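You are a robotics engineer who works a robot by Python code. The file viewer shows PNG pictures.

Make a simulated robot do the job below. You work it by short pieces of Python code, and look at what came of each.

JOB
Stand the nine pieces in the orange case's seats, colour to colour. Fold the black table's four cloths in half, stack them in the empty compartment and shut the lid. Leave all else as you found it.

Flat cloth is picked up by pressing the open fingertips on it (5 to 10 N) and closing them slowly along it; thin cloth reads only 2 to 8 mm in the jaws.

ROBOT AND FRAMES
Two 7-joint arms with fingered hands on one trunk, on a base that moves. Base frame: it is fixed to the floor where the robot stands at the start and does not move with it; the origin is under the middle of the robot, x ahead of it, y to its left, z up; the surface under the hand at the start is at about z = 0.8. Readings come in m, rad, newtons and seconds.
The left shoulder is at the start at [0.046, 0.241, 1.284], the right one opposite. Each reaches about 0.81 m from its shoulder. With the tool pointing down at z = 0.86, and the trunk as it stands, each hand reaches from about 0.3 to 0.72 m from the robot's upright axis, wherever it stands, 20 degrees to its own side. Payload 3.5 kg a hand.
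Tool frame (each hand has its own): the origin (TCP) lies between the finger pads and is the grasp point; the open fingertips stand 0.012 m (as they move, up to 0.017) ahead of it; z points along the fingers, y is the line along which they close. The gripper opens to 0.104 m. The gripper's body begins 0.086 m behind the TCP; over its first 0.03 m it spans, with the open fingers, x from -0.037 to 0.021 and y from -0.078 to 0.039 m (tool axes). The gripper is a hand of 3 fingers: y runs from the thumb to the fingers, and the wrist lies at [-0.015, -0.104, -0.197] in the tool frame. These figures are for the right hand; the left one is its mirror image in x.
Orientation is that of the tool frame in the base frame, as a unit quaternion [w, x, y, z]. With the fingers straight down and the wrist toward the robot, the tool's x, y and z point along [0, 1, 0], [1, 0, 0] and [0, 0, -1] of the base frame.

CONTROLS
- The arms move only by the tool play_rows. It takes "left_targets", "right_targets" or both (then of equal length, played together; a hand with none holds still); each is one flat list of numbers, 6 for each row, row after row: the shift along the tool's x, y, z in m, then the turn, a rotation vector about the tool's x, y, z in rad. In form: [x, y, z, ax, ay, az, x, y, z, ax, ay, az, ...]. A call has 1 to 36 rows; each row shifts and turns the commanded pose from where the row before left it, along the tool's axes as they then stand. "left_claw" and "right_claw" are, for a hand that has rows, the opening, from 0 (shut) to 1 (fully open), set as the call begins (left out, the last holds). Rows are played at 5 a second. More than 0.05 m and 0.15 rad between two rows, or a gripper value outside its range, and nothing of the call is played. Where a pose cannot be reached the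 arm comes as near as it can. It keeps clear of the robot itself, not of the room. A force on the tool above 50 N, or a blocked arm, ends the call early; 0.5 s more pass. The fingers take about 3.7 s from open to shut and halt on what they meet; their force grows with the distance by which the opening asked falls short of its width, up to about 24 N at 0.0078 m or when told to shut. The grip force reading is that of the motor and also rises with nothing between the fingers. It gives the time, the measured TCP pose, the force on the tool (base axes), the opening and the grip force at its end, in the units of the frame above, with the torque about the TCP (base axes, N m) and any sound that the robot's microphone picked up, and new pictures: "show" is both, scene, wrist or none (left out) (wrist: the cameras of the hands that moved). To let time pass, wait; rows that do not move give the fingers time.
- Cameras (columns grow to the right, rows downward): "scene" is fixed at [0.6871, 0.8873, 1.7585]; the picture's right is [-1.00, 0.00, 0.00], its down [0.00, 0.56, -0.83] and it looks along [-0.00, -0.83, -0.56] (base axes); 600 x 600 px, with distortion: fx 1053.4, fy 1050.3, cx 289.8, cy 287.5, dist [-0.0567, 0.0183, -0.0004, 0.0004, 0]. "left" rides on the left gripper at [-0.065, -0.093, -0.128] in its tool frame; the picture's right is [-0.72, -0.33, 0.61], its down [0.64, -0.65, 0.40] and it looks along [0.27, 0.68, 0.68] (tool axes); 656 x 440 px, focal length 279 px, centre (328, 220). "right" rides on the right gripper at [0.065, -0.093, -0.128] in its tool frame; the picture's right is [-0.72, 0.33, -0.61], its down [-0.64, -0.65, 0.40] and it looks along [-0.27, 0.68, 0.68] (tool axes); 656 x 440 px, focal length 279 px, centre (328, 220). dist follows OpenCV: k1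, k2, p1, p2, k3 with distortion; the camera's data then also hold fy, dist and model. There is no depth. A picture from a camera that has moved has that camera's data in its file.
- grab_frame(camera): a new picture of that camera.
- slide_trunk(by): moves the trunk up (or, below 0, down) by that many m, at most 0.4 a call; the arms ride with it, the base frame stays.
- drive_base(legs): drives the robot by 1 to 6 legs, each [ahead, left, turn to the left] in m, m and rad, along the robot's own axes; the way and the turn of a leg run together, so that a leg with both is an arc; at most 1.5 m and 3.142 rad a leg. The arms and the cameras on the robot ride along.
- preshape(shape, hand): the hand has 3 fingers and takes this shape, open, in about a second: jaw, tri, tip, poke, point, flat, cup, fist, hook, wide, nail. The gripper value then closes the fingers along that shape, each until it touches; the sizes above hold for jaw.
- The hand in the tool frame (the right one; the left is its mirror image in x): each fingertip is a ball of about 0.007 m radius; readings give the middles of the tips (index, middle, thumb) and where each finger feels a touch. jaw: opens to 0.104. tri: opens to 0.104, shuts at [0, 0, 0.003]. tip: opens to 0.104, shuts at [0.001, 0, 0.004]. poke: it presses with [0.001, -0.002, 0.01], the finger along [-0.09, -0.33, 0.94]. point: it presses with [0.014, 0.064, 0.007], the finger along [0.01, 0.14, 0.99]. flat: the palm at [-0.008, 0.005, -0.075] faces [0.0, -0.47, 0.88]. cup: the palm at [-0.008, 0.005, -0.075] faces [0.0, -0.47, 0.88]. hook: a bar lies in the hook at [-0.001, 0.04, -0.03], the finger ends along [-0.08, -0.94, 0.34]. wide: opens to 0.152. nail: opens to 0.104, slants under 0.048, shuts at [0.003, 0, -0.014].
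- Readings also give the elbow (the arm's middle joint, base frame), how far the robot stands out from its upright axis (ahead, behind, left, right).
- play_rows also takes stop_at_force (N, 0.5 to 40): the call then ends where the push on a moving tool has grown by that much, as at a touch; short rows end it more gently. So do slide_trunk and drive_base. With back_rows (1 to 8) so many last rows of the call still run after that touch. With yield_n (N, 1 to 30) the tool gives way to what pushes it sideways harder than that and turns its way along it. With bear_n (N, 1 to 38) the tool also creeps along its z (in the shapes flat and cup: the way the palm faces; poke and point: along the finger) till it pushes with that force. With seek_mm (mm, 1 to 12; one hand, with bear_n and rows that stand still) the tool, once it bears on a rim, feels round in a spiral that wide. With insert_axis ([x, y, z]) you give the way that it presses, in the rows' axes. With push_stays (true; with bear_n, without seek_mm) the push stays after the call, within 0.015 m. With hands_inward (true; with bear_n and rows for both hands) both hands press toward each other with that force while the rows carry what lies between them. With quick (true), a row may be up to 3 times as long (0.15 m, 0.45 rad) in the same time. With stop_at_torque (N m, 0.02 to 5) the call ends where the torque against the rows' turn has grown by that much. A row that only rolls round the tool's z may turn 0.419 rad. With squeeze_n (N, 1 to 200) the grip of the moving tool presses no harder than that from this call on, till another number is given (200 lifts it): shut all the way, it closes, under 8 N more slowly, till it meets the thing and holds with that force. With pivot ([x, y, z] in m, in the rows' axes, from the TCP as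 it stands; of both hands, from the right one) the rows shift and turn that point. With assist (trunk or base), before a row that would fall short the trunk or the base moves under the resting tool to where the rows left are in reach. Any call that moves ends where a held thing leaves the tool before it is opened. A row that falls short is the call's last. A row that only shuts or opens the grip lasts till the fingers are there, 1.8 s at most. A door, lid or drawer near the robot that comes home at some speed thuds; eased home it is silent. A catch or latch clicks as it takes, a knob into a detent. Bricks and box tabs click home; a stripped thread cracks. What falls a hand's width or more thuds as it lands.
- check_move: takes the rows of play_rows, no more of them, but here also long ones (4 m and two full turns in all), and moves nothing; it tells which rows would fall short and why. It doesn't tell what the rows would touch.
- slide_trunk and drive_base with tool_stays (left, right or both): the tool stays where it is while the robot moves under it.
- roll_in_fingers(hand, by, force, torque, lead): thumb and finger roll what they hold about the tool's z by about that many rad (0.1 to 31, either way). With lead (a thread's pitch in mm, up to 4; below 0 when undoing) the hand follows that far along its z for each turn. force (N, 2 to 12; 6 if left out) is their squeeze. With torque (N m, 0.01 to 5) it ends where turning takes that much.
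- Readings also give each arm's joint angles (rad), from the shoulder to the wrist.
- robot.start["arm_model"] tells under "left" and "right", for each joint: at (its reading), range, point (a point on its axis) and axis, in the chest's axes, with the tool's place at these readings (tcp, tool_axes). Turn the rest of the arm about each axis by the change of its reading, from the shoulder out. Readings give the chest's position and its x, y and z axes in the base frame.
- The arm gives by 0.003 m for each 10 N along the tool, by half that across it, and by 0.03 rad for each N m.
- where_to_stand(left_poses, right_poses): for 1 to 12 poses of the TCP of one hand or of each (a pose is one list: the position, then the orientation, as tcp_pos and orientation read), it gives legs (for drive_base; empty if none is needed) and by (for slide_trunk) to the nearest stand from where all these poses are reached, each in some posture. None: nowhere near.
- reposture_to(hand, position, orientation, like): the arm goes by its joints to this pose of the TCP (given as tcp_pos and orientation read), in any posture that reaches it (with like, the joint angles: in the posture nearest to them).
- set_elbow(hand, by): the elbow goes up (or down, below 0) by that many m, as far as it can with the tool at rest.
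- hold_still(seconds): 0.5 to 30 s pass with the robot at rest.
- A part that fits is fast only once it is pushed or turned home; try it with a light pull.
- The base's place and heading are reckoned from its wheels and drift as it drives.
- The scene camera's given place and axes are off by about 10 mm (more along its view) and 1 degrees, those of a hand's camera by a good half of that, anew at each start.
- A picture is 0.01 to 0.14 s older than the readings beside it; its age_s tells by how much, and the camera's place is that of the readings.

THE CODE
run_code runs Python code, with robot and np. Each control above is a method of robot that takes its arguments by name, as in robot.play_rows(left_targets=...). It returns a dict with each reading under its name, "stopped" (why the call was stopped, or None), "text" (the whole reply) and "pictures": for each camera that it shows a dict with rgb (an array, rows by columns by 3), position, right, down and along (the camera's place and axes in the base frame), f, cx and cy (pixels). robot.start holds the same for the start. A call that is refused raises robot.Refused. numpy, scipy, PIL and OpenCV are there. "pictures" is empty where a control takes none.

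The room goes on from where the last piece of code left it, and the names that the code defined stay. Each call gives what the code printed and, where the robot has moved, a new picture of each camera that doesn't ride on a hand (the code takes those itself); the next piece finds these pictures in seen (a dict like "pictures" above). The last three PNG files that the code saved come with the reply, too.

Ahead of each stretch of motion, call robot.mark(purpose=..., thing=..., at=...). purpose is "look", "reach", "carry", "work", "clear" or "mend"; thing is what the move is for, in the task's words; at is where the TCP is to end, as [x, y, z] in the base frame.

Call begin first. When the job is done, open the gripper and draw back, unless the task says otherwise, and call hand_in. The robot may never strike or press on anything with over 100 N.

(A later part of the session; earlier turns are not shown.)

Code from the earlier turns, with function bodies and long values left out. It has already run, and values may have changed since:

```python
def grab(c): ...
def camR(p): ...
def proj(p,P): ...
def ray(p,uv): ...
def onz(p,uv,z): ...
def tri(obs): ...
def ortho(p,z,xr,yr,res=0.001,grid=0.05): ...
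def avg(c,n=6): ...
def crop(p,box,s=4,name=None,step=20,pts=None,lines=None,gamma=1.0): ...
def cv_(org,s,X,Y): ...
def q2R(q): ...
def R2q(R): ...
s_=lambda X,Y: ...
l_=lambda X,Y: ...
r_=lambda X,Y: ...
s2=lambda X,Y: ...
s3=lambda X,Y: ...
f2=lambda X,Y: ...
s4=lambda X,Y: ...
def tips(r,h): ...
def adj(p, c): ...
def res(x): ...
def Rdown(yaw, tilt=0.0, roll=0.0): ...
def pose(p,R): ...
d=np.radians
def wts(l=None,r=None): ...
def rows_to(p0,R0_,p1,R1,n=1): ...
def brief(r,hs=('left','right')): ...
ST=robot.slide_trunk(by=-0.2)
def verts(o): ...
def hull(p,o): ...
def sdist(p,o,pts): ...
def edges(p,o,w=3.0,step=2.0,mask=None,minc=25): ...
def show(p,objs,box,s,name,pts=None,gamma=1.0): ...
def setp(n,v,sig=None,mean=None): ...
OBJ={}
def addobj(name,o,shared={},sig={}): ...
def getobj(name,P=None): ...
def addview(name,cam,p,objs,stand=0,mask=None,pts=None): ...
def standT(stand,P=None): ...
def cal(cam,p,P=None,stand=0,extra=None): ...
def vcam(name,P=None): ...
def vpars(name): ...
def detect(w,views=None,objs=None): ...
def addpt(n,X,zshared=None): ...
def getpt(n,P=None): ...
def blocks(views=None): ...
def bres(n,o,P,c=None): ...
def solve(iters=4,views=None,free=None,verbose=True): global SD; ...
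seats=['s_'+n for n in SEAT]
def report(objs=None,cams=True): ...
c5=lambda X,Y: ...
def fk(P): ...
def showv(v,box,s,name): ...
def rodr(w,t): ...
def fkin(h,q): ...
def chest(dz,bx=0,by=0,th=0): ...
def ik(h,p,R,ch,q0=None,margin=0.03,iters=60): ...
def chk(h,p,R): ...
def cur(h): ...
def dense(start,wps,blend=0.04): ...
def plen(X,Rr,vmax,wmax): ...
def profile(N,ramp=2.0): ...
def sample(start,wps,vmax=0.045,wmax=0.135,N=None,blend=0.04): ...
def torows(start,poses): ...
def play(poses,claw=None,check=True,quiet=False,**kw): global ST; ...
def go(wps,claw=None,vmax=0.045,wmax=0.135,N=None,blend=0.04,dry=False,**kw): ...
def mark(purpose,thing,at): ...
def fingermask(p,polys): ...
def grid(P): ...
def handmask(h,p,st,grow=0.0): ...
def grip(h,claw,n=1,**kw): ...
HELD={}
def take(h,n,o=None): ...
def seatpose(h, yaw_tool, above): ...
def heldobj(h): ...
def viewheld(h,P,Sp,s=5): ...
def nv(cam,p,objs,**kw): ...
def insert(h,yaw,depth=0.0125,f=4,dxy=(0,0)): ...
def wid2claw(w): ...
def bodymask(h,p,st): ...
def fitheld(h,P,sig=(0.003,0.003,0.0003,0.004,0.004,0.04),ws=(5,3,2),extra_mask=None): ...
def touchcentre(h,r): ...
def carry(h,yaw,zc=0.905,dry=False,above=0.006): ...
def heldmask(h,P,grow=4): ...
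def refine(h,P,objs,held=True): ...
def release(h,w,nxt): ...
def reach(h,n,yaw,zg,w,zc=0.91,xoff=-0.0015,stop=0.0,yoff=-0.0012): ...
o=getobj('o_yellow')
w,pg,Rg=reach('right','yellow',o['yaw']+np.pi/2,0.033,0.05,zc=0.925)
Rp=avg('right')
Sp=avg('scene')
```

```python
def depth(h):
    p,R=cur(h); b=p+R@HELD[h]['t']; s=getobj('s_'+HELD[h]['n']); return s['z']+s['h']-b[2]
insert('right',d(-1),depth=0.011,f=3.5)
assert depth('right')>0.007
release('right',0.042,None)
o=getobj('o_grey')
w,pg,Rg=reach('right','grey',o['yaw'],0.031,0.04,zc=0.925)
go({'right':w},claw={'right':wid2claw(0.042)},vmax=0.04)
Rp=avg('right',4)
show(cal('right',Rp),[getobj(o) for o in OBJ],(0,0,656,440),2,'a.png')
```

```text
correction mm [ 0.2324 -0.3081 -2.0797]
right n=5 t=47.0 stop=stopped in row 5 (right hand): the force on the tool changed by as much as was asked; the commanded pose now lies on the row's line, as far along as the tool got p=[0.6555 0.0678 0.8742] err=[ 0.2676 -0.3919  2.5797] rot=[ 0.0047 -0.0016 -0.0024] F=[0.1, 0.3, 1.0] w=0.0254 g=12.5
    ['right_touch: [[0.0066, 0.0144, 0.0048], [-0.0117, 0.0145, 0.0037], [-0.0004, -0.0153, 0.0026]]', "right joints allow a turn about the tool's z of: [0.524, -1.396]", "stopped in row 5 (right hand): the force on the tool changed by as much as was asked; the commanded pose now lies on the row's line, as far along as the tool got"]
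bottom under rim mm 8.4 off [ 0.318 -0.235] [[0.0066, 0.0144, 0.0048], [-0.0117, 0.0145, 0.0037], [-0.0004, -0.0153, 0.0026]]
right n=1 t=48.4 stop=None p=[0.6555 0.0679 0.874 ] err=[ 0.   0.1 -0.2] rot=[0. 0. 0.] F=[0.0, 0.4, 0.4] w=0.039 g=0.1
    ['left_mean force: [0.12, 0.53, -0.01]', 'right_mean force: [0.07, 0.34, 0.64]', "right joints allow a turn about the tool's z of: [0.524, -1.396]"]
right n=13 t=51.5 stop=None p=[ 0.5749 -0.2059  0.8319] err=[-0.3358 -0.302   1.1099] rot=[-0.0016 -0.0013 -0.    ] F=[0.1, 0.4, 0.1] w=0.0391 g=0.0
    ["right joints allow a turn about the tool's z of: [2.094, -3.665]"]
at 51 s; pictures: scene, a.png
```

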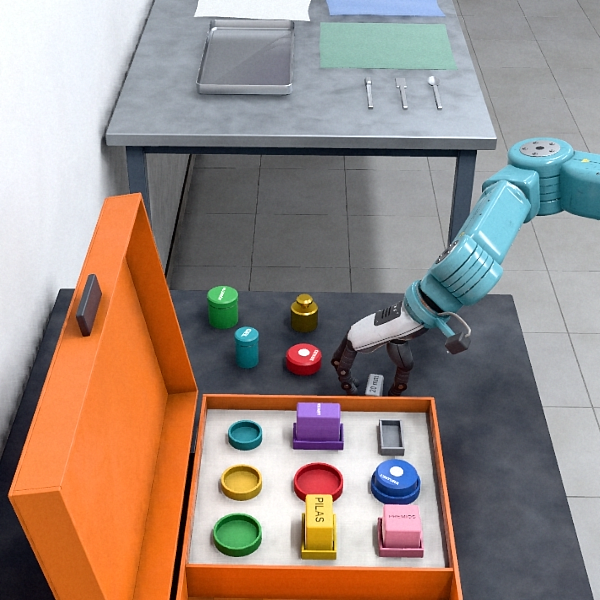

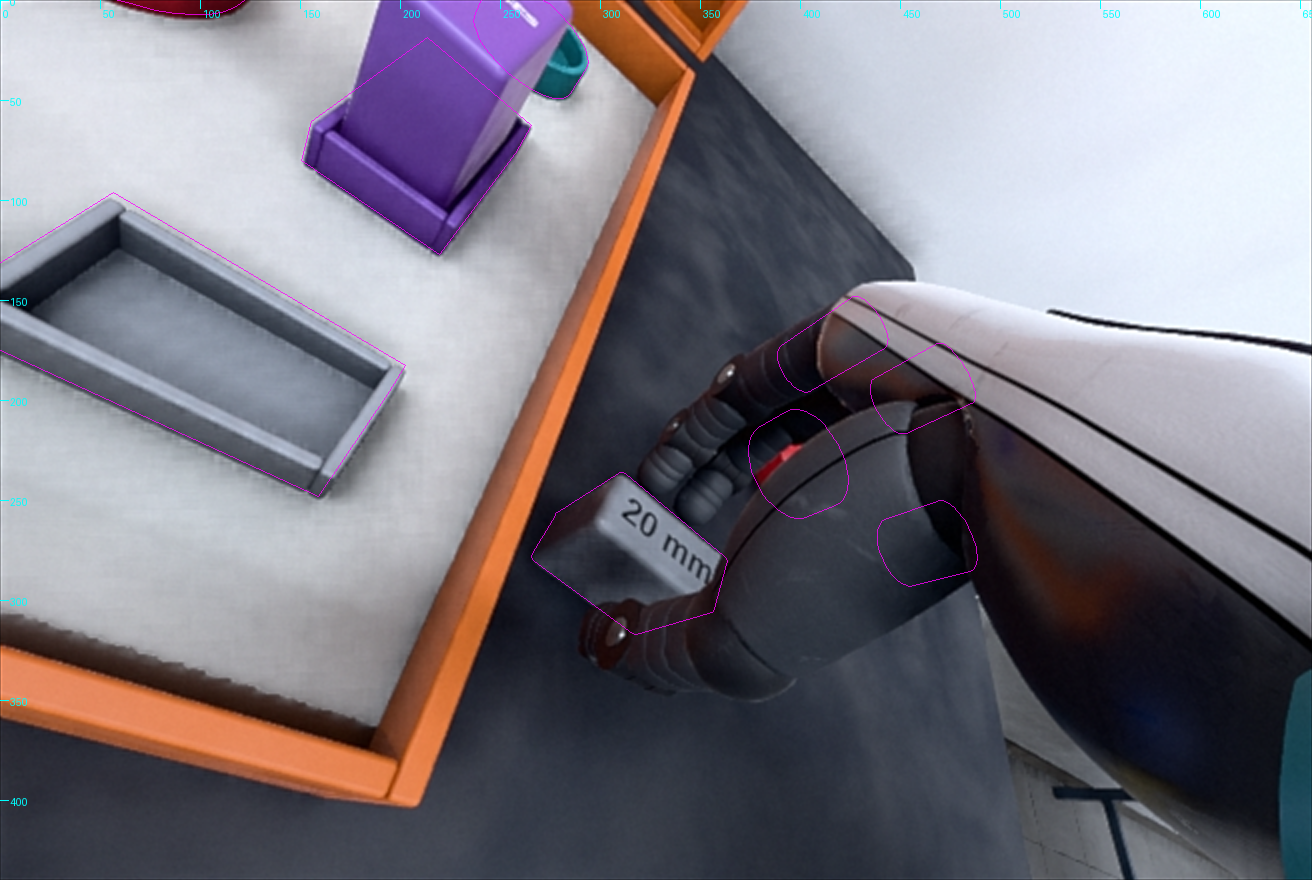

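```python
grip('right',0.0,squeeze_n=16); take('right','grey')
T=np.array(ST['right_touch']); HELD['right']['t'][1]=(T[:2,1].mean()+T[2,1])/2
HELD['right']['R']=Rdown(0).T@np.eye(3); print(HELD)
carry('right',d(-1),zc=0.872)
T=np.array(ST['right_touch']); print('centre by touch',(T[:-1,1].mean()+T[-1,1])/2)
Rp=avg('right'); Sp=avg('scene')
viewheld('right',Rp,Sp); show(cal('right',Rp),[getobj(o) for o in seats],(0,0,656,440),2,'b.png')
```

```text
right n=1 t=53.4 stop=None p=[ 0.5748 -0.206   0.8321] err=[-0.1 -0.1  0.2] rot=[-0.0016 -0.0013 -0.    ] F=[0.0, 0.2, 0.2] w=0.0137 g=15.8
    ['left_mean force: [-0.23, 0.15, -0.32]', 'right_mean force: [0.12, 0.29, 0.35]', 'right_touch: [[0.0057, 0.0091, 0.0045], [-0.0109, 0.0086, 0.0034], [0.0003, -0.011, 0.0034]]', "right joints allow a turn about the tool's z of: [2.094, -3.665]"]
held offset [-0.0009 -0.001   0.0323] touch [[0.0057, 0.0091, 0.0045], [-0.0109, 0.0086, 0.0034], [0.0003, -0.011, 0.0034]]
{'left': {'n': 'pink', 't': array([ 0.005 , -0.0016,  0.0267]), 'R': array([[ 1.    ,  0.0015, -0.0039],
       [ 0.0015, -1.    , -0.0022],
       [-0.0039,  0.0022, -1.    ]])}, 'right': {'n': 'grey', 't': array([-0.0009, -0.0011,  0.0323]), 'R': array([[ 0.,  1.,  0.],
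       [ 1.,  0.,  0.],
       [ 0.,  0., -1.]])}}
right n=6 t=55.1 stop=None p=[ 0.5603 -0.095   0.8879] err=[-0.4151  0.9145 -0.2655] rot=[0.0014 0.0042 0.0014] F=[-0.2, 0.0, -0.3] w=0.0132 g=15.6
    ['right_touch: [[0.0056, 0.0092, 0.004], [-0.0122, 0.0092, 0.004], [0.0002, -0.0104, 0.0035]]', "right joints allow a turn about the tool's z of: [2.269, -2.967]"]
centre by touch -0.0005999999999999998
at 55 s; pictures: scene, a.png, b.png
```

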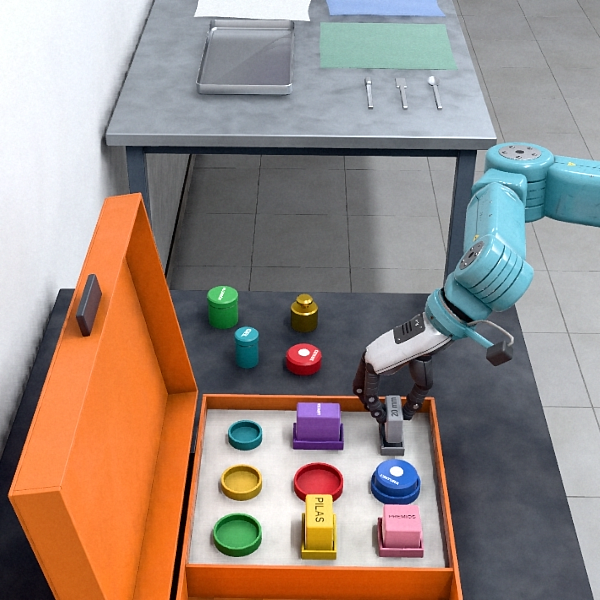

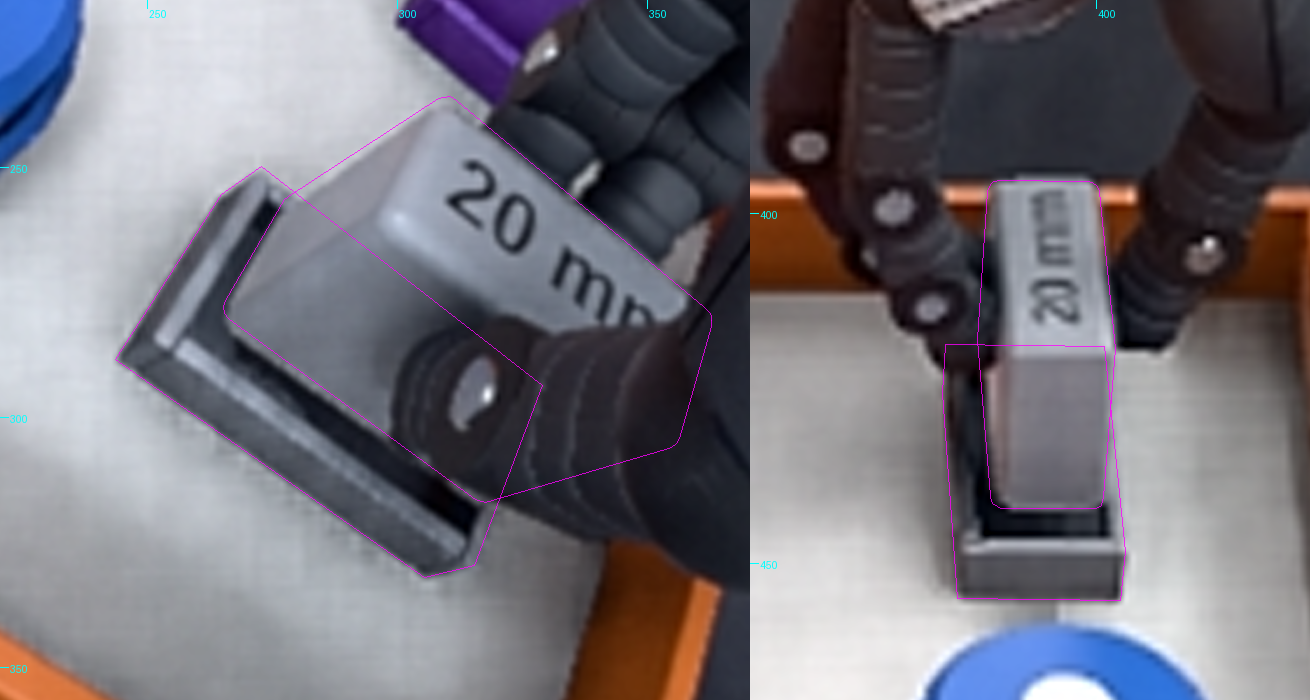

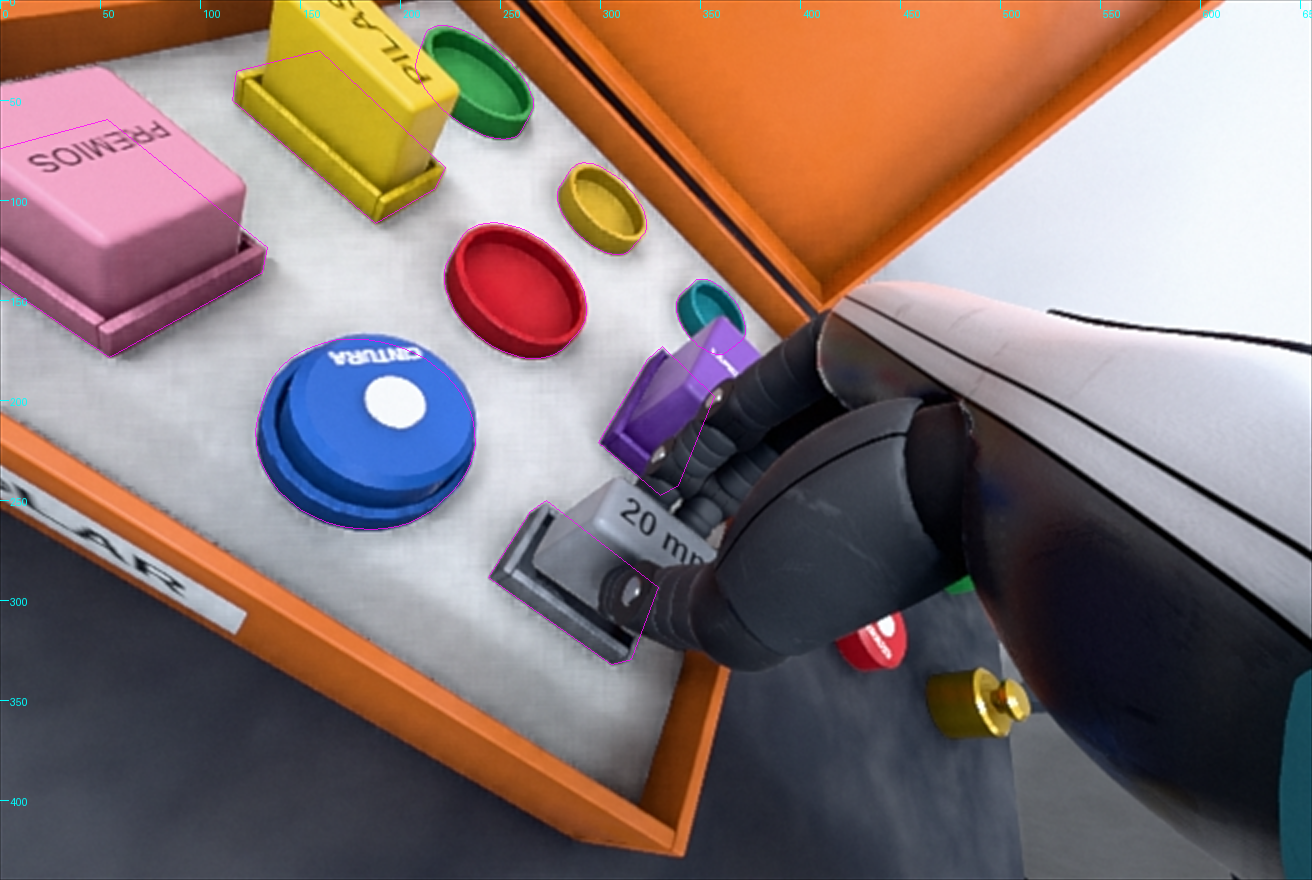

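```python
HELD.pop('left',None)
refine('right',Rp,['s_red','s_gold','s_green'])
insert('right',d(-1),depth=0.011,f=3.5,dxy=(0.0004,0))
assert depth('right')>0.007
release('right',0.032,None)
w,pg,Rg=reach('right','red',d(28),0.018,0.068,zc=0.915,xoff=-0.002,yoff=-0.0015)
w[1]=(np.r_[pg[:2],0.90],Rg,0.03)
go({'right':w},claw={'right':wid2claw(0.068)},vmax=0.03)
Rp=avg('right',4)
show(cal('right',Rp),[getobj(o) for o in OBJ],(0,0,656,440),2,'a.png')
```

```text
view corr [-0.0002  0.0001 -0.0002 -0.     -0.0003  0.0001] {'s_red': (90, 0.09), 's_gold': (69, 0.06), 's_green': (72, 0.1)}
correction mm [ 0.757  -0.8657 -1.6617]
right n=5 t=56.9 stop=stopped in row 5 (right hand): the force on the tool changed by as much as was asked; the commanded pose now lies on the row's line, as far along as the tool got p=[ 0.5622 -0.0964  0.874 ] err=[ 1.143  -0.5343  2.7617] rot=[0.0043 0.0014 0.0015] F=[-0.1, 0.5, 1.1] w=0.0132 g=16.2
    ['right_touch: [[0.0066, 0.0087, 0.0041], [-0.0114, 0.0092, 0.0033], [-0.0001, -0.0113, 0.0028]]', "right joints allow a turn about the tool's z of: [2.443, -2.967]", "stopped in row 5 (right hand): the force on the tool changed by as much as was asked; the commanded pose now lies on the row's line, as far along as the tool got"]
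bottom under rim mm 8.2 off [ 1.4998 -0.3986] [[0.0066, 0.0087, 0.0041], [-0.0114, 0.0092, 0.0033], [-0.0001, -0.0113, 0.0028]]
right n=1 t=58.2 stop=None p=[ 0.5611 -0.0966  0.874 ] err=[-1.1 -0.2  0. ] rot=[-0.0085  0.0001  0.    ] F=[0.0, 0.2, 0.1] w=0.0288 g=0.0
    ['left_mean force: [-0.48, 0.48, 0.1]', 'right_mean force: [0.17, 0.2, 0.49]', "right joints allow a turn about the tool's z of: [2.443, -2.967]"]
right n=13 t=61.2 stop=None p=[ 0.6681 -0.2933  0.8173] err=[ 0.0782 -0.3591 -0.5659] rot=[ 0.0055  0.0014 -0.0018] F=[0.1, 0.4, 0.4] w=0.0659 g=0.1
    ["right joints allow a turn about the tool's z of: [2.269, -0.873]"]
at 61 s; pictures: scene, a.png
```

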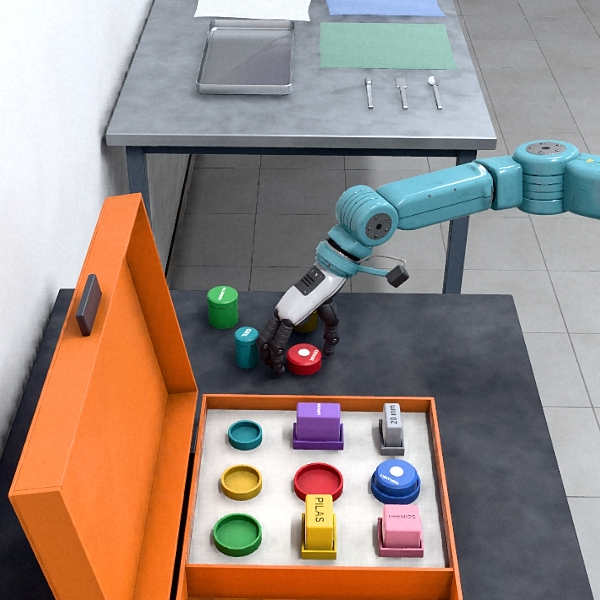

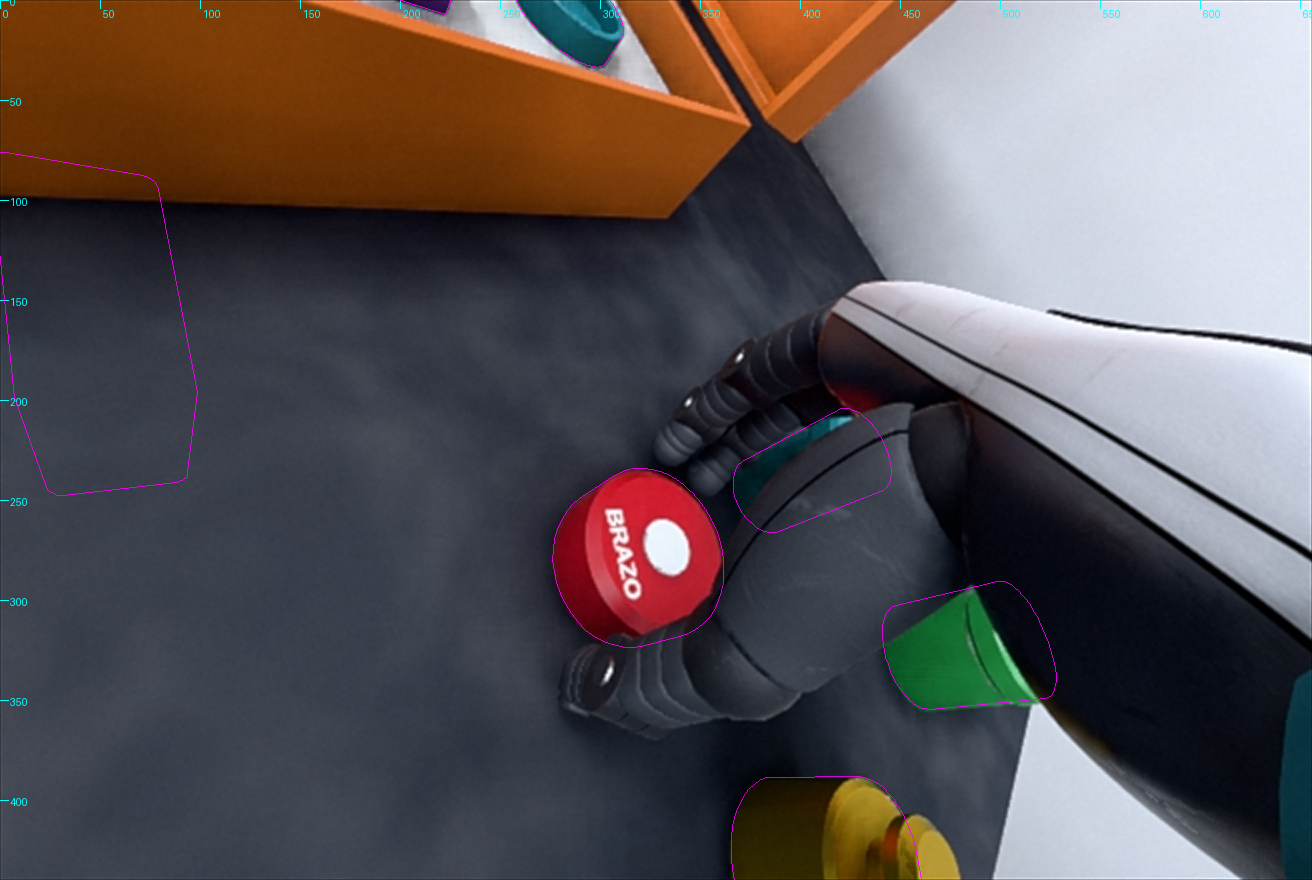

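```python
refine('right',Rp,['o_red','o_gold','o_green'],held=False)
grip('right',0.0,squeeze_n=10); take('right','red')
Rp=avg('right',4); fitheld('right',Rp); print(touchcentre('right',0.025))
carry('right',d(12),zc=0.903)
print(touchcentre('right',0.025))
Rp=avg('right'); Sp=avg('scene')
refine('right',Rp,['s_red','s_green'])
viewheld('right',Rp,Sp)
```

```text
view corr [ 0.0004 -0.0001 -0.0009  0.0002 -0.0002 -0.0001] {'o_red': (56, 0.17), 'o_gold': (36, 0.27), 'o_green': (22, 0.09)}
right n=1 t=62.9 stop=None p=[ 0.6679 -0.2933  0.8178] err=[-0.2  0.   0.5] rot=[-0.001  -0.0017 -0.    ] F=[-0.1, 0.3, 0.4] w=0.0428 g=9.6
    ['left_mean force: [0.09, 0.1, -0.33]', 'right_mean force: [-0.04, 0.26, 0.4]', 'right_touch: [[0.0052, 0.0233, 0.0043], [-0.0097, 0.0235, 0.0042], [0.0003, -0.0255, 0.0027]]', "right joints allow a turn about the tool's z of: [2.269, -0.873]"]
held offset [-0.0019 -0.0012  0.018 ] touch [[0.0052, 0.0233, 0.0043], [-0.0097, 0.0235, 0.0042], [0.0003, -0.0255, 0.0027]]
fit shift mm [0.3134 0.8043 0.0416] rot [ 0.0011 -0.0012  0.0035] bias -0.41 n 50 med 0.16 t [-0.0016 -0.0004  0.018 ]
[-0.0025 -0.0005]
right n=11 t=65.6 stop=None p=[ 0.654  -0.0132  0.8727] err=[ 0.9781  0.6271 -1.1874] rot=[-0.0065 -0.0019 -0.0041] F=[0.0, 0.1, -0.1] w=0.042 g=10.3
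    ['right_touch: [[0.0053, 0.0232, 0.0045], [-0.0099, 0.0218, 0.0043], [-0.0007, -0.0265, 0.0031]]', "right joints allow a turn about the tool's z of: [1.222, -1.396]"]
[-0.0002 -0.0013]
view corr [-0.     -0.0001 -0.0003  0.0001 -0.0002  0.0003] {'s_red': (37, 0.13), 's_green': (90, 0.11)}
at 66 s; pictures: scene, a.png
```

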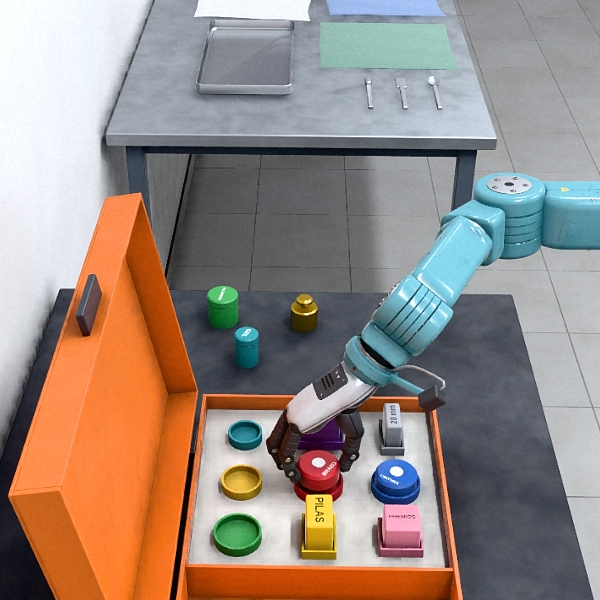

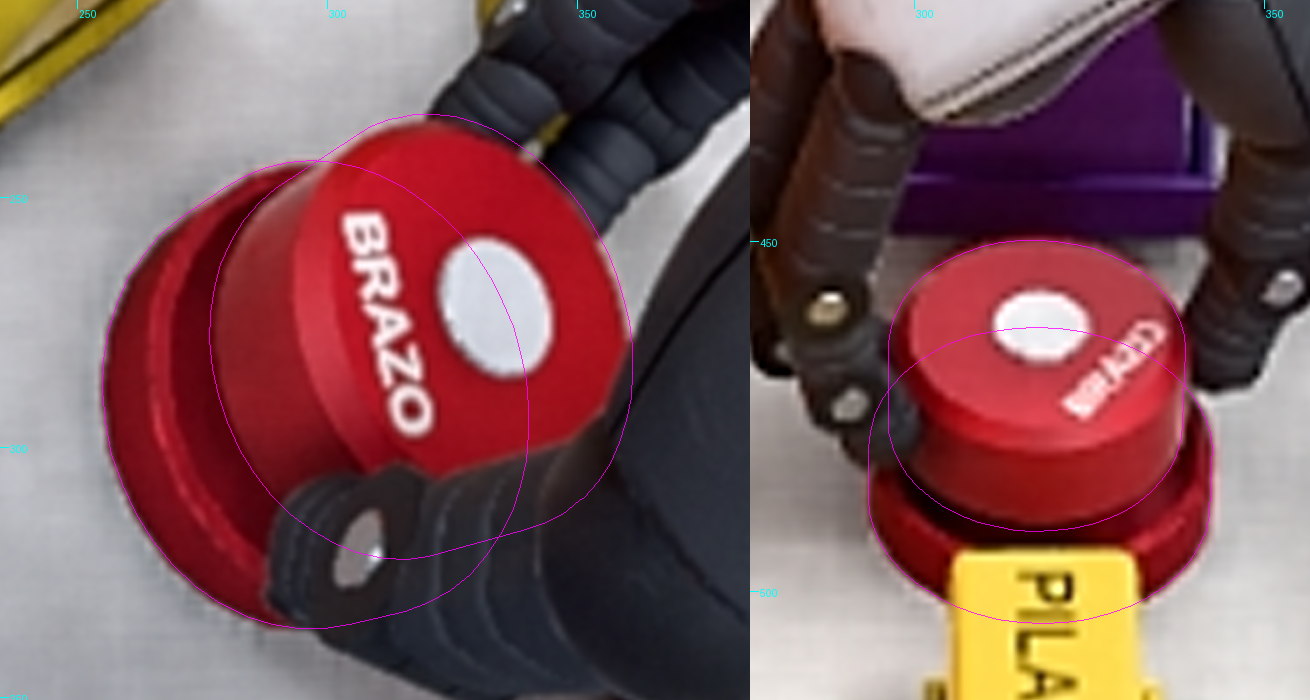

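```python
fitheld('right',Rp,sig=(0.001,0.001,0.0003,0.004,0.004,0.02),ws=(2.5,2))
insert('right',d(12),depth=0.0085,f=3.5)
assert depth('right')>0.004
release('right',0.058,None)
w,pg,Rg=reach('right','gold',d(10),0.029,0.06,zc=0.925,xoff=-0.002,yoff=-0.0012)
w[1]=(np.r_[pg[:2],0.91],Rg,0.03)
go({'right':w},claw={'right':wid2claw(0.060)},vmax=0.04)
Rp=avg('right',4)
show(cal('right',Rp),[getobj(o) for o in OBJ],(0,0,656,440),2,'a.png')
```

```text
fit shift mm [-0.3335 -0.2359  0.0639] rot [0.0002 0.0002 0.0009] bias -0.71 n 41 med 0.24 t [-0.0019 -0.0007  0.0181]
correction mm [-0.8571 -0.2324 -0.6833]
right n=5 t=67.4 stop=stopped in row 5 (right hand): the force on the tool changed by as much as was asked; the commanded pose now lies on the row's line, as far along as the tool got p=[ 0.653  -0.0136  0.8629] err=[-0.1429 -0.1676  3.3833] rot=[ 0.0008 -0.0024  0.0059] F=[-0.1, 0.1, 1.0] w=0.0418 g=9.7
    ['right_touch: [[0.0051, 0.0232, 0.0039], [-0.0098, 0.023, 0.0057], [-0.0013, -0.0257, 0.0027]]', "right joints allow a turn about the tool's z of: [1.222, -1.396]", "stopped in row 5 (right hand): the force on the tool changed by as much as was asked; the commanded pose now lies on the row's line, as far along as the tool got"]
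bottom under rim mm 5.1 off [-0.0883 -0.155 ] [[0.0051, 0.0232, 0.0039], [-0.0098, 0.023, 0.0057], [-0.0013, -0.0257, 0.0027]]
right n=1 t=68.5 stop=None p=[ 0.653  -0.0136  0.8626] err=[ 0.   0.  -0.3] rot=[0. 0. 0.] F=[0.0, -0.1, 0.2] w=0.0563 g=0.1
    ['left_mean force: [-0.03, 0.39, 0.07]', 'right_mean force: [-0.17, -0.01, 0.55]', "right joints allow a turn about the tool's z of: [1.222, -1.396]"]
right n=15 t=71.9 stop=None p=[ 0.6648 -0.3901  0.827 ] err=[-1.9405 -0.291  -1.8863] rot=[ 0.001   0.0044 -0.0017] F=[-0.1, 0.3, 0.1] w=0.0586 g=0.0
    ["right joints allow a turn about the tool's z of: [1.92, -0.873]"]
at 72 s; pictures: scene, a.png
```

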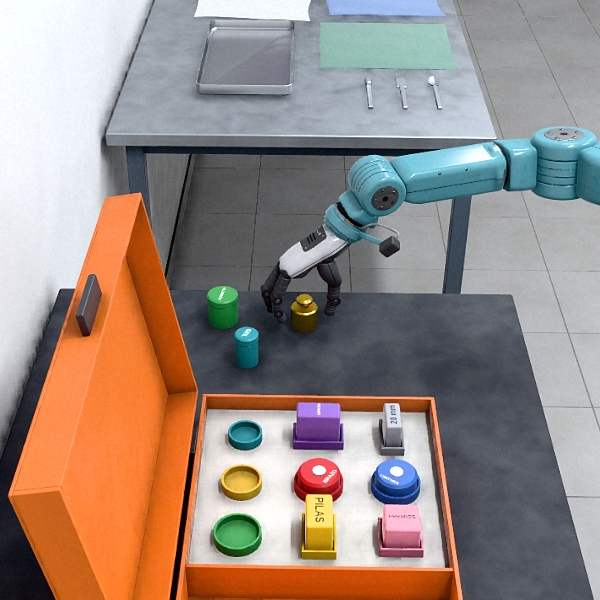

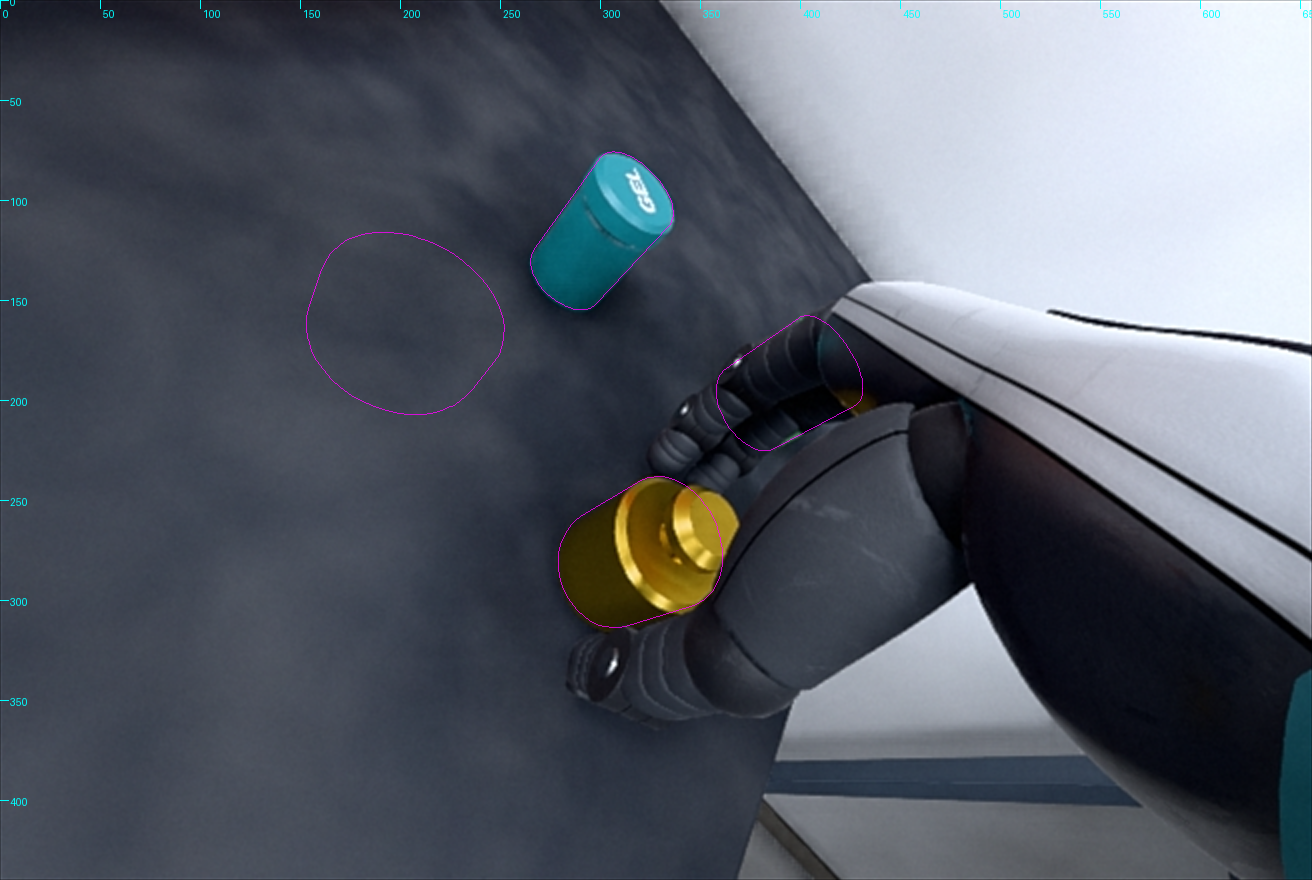

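```python
kn=np.zeros((440,656),bool); kn[238:300,338:380]=True
mk=bodymask('right',Rp,ST)|kn
n=nv('right',Rp,['o_gold','o_teal'],mask=mk)
for w in (3,2): detect(w,[n]); solve(2,verbose=False)
report(['o_gold','o_teal','o_green'],False)
grip('right',0.0,squeeze_n=18); take('right','gold')
Rp=avg('right',4); fitheld('right',Rp,extra_mask=kn); print(touchcentre('right',0.0195))
carry('right',d(15),zc=0.903,dry=True)
carry('right',d(15),zc=0.903)
print(touchcentre('right',0.0195))
Rp=avg('right'); Sp=avg('scene')
refine('right',Rp,['s_gold','s_green'])
fitheld('right',Rp,sig=(0.001,0.001,0.0003,0.004,0.004,0.02),ws=(2.5,2),extra_mask=kn)
viewheld('right',Rp,Sp)
```

```text
o_gold x=0.6657 y=-0.3920 z=0.7999 h=0.0359 r=0.0194 sd [0.0004 0.0004 0.0006] S0:43/0.12 R18x:36/0.24 R20x:39/0.15
o_teal x=0.7487 y=-0.3037 z=0.7999 h=0.0526 r=0.0163 sd [0.0004 0.0004 0.0006] S0:58/0.21 R0:36/0.28 R1:45/0.22 R10x:32/0.23 R15x:55/0.36 R20x:90/0.16
o_green x=0.7881 y=-0.4034 z=0.7999 h=0.0502 r=0.0225 sd [0.0004 0.0005 0.0006] S0:64/0.19 R0:40/0.22 R18x:22/0.08
right n=1 t=73.8 stop=None p=[ 0.665  -0.3901  0.8274] err=[0.2 0.  0.4] rot=[ 0.0002 -0.0028 -0.    ] F=[1.1, 0.1, 0.0] w=0.0319 g=18.3
    ['left_mean force: [-0.12, 0.59, 0.05]', 'right_mean force: [0.26, 0.2, 0.11]', 'right_touch: [[0.0045, 0.0179, 0.0044], [-0.0092, 0.0186, 0.0033], [-0.0001, -0.0185, 0.0024]]', "right joints allow a turn about the tool's z of: [1.92, -0.873]"]
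held offset [-0.002   0.0004  0.0275] touch [[0.0045, 0.0179, 0.0044], [-0.0092, 0.0186, 0.0033], [-0.0001, -0.0185, 0.0024]]
fit shift mm [ 0.1935 -0.6222  0.0364] rot [ 0.0009 -0.0034  0.0063] bias -0.2 n 38 med 0.18 t [-0.0018 -0.0002  0.0275]
[-0.0037  0.0003]
14 every row is in reach
right fingertips at the last pose, as now bent (base frame): [[0.765, -0.004, 0.88], [0.771, -0.02, 0.88], [0.722, -0.021, 0.881]]
right n=14 t=77.0 stop=None p=[ 0.7459 -0.0144  0.8837] err=[1.3123 0.7905 0.1697] rot=[ 0.0006  0.002  -0.0008] F=[0.0, 0.1, -4.0] w=0.0314 g=18.0
    ['right_touch: [[0.0049, 0.0178, 0.0043], [-0.0089, 0.0188, 0.0038], [0.0, -0.0203, 0.0027]]', "right joints allow a turn about the tool's z of: [0.524, -0.349]"]
[-0.0028 -0.0003]
view corr [ 0.0002 -0.0004 -0.0005 -0.0003 -0.0003  0.0001] {'s_gold': (42, 0.09), 's_green': (90, 0.1)}
fit shift mm [ 0.0529 -0.5948  0.0421] rot [-0.0001  0.0007  0.0013] bias -0.05 n 35 med 0.2 t [-0.0018 -0.0008  0.0275]
at 77 s; pictures: scene, a.png
```

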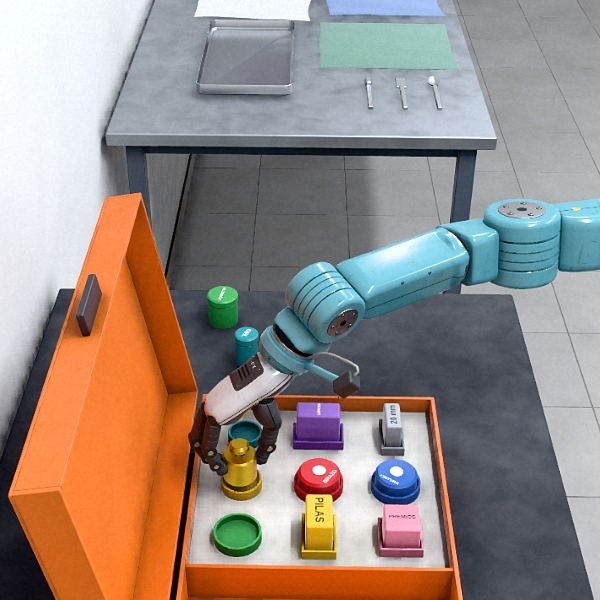

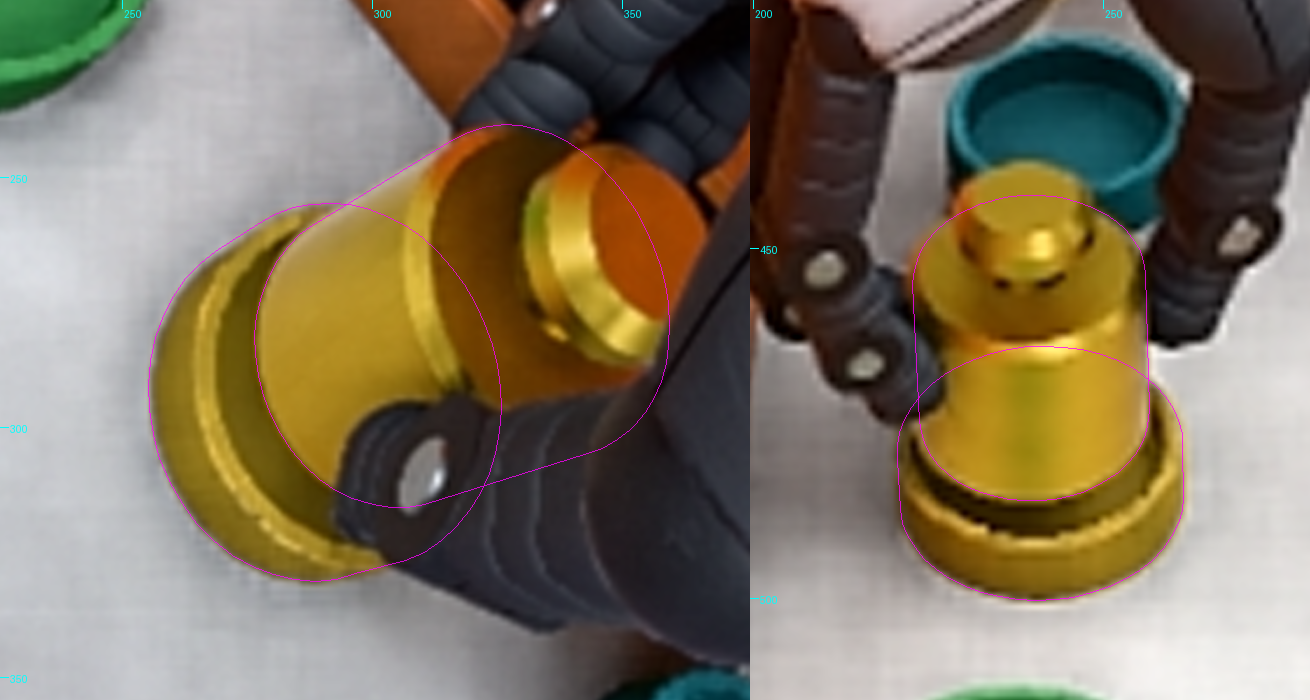

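```python
insert('right',d(15),depth=0.011,f=5.5)
assert depth('right')>0.007
release('right',0.049,None)
w,pg,Rg=reach('right','teal',d(0),0.035,0.054,zc=0.925,xoff=-0.002,yoff=-0.0008)
w[1]=(np.r_[pg[:2],0.91],Rg,0.03)
go({'right':w},claw={'right':wid2claw(0.054)},vmax=0.04)
Rp=avg('right',4)
show(cal('right',Rp),[getobj(o) for o in OBJ],(0,0,656,440),2,'a.png')
```

```text
correction mm [-0.756  -0.7005 -2.0658]
right n=5 t=79.0 stop=stopped in row 5 (right hand): the force on the tool changed by as much as was asked; the commanded pose now lies on the row's line, as far along as the tool got p=[ 0.7448 -0.016   0.8695] err=[-0.344  -0.8995  2.8658] rot=[ 0.0013  0.002  -0.0036] F=[0.0, 0.5, -1.3] w=0.0315 g=17.4
    ['right_touch: [[0.0052, 0.0177, 0.0038], [-0.0088, 0.0181, 0.0038], [-0.0004, -0.0199, 0.003]]', "right joints allow a turn about the tool's z of: [0.524, -0.349]", "stopped in row 5 (right hand): the force on the tool changed by as much as was asked; the commanded pose now lies on the row's line, as far along as the tool got"]
bottom under rim mm 8.1 off [-0.4058 -0.8627] [[0.0052, 0.0177, 0.0038], [-0.0088, 0.0181, 0.0038], [-0.0004, -0.0199, 0.003]]
right n=1 t=80.3 stop=None p=[ 0.7448 -0.016   0.8694] err=[ 0.   0.  -0.1] rot=[0. 0. 0.] F=[-0.1, 0.2, 0.4] w=0.0468 g=0.1
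    ['left_mean force: [0.69, 0.52, 0.19]', 'right_mean force: [-0.09, 0.3, 0.0]', "right joints allow a turn about the tool's z of: [0.524, -0.349]"]
right n=12 t=83.2 stop=None p=[ 0.7497 -0.3015  0.8347] err=[ 0.2876  0.2403 -0.2705] rot=[ 0.     -0.0028  0.0014] F=[0.0, 0.1, 0.0] w=0.0511 g=0.2
    ["right joints allow a turn about the tool's z of: [1.047, -0.524]"]
at 83 s; pictures: scene, a.png
```

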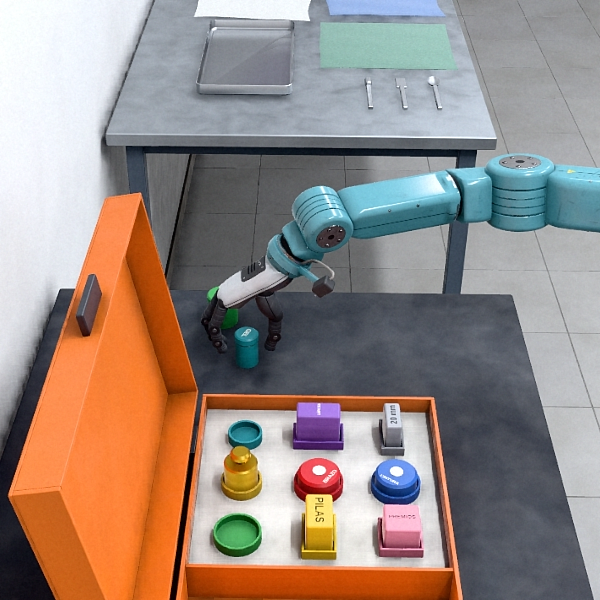

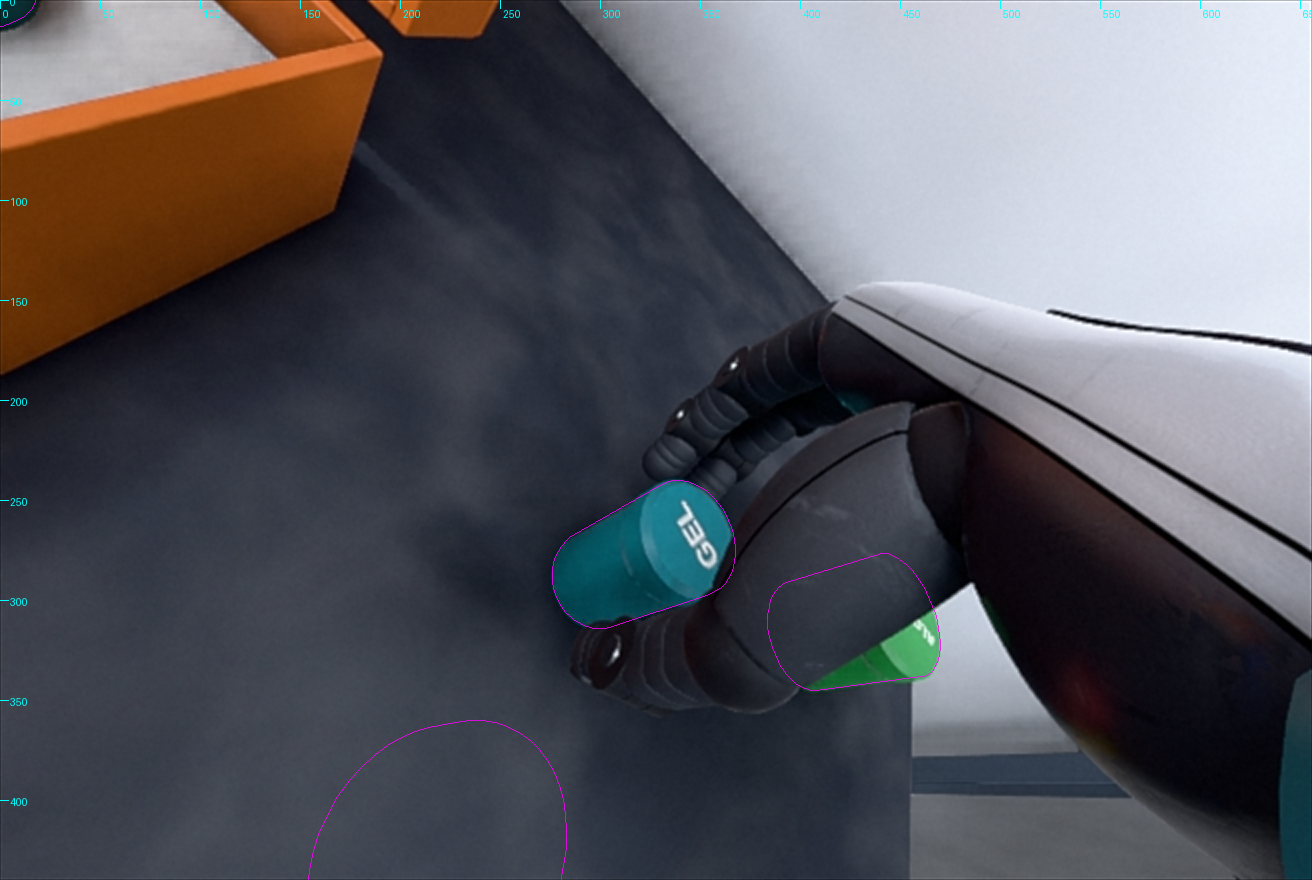

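```python
grip('right',0.0,squeeze_n=12); take('right','teal')
Rp=avg('right',4); fitheld('right',Rp); print(touchcentre('right',0.0165))
carry('right',d(5),zc=0.875)
print(touchcentre('right',0.0165))
Rp=avg('right'); Sp=avg('scene')
refine('right',Rp,['s_teal'])
fitheld('right',Rp,sig=(0.001,0.001,0.0003,0.004,0.004,0.02),ws=(2.5,2))
viewheld('right',Rp,Sp)
```

```text
right n=1 t=85.1 stop=None p=[ 0.7497 -0.3016  0.8347] err=[ 0.  -0.1  0. ] rot=[0. 0. 0.] F=[-0.2, 0.0, 0.0] w=0.025 g=9.3
    ['left_mean force: [0.2, 0.44, -0.19]', 'right_mean force: [-0.17, 0.15, 0.07]', 'right_touch: [[0.0041, 0.0128, 0.0036], [-0.0101, 0.0132, 0.0043], [-0.0006, -0.0163, 0.0028]]', "right joints allow a turn about the tool's z of: [1.047, -0.524]"]
held offset [-0.0021 -0.0012  0.0347] touch [[0.0041, 0.0128, 0.0036], [-0.0101, 0.0132, 0.0043], [-0.0006, -0.0163, 0.0028]]
fit shift mm [-1.0304 -0.0968 -0.0775] rot [ 0.0041 -0.0228 -0.0039] bias 0.14 n 51 med 0.16 t [-0.0032 -0.0013  0.0346]
[-0.0042 -0.0012]
right n=8 t=87.1 stop=None p=[ 0.7444 -0.0972  0.891 ] err=[0.1548 0.2301 0.2   ] rot=[ 0.0037  0.0018 -0.0009] F=[-0.4, -0.5, -0.7] w=0.0235 g=12.0
    ['right_touch: [[0.0034, 0.0129, 0.003], [-0.01, 0.0138, 0.0037], [-0.0016, -0.0167, 0.0026]]', "right joints allow a turn about the tool's z of: [0.698, -0.698]"]
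[-0.0049 -0.0012]
view corr [ 0.0002 -0.0001  0.0001 -0.0001 -0.0002 -0.    ] {'s_teal': (49, 0.07)}
fit shift mm [-0.4395 -0.3276 -0.0395] rot [ 0.0023 -0.004   0.0003] bias -0.02 n 39 med 0.17 t [-0.0036 -0.0016  0.0346]
at 87 s; pictures: scene, a.png
```

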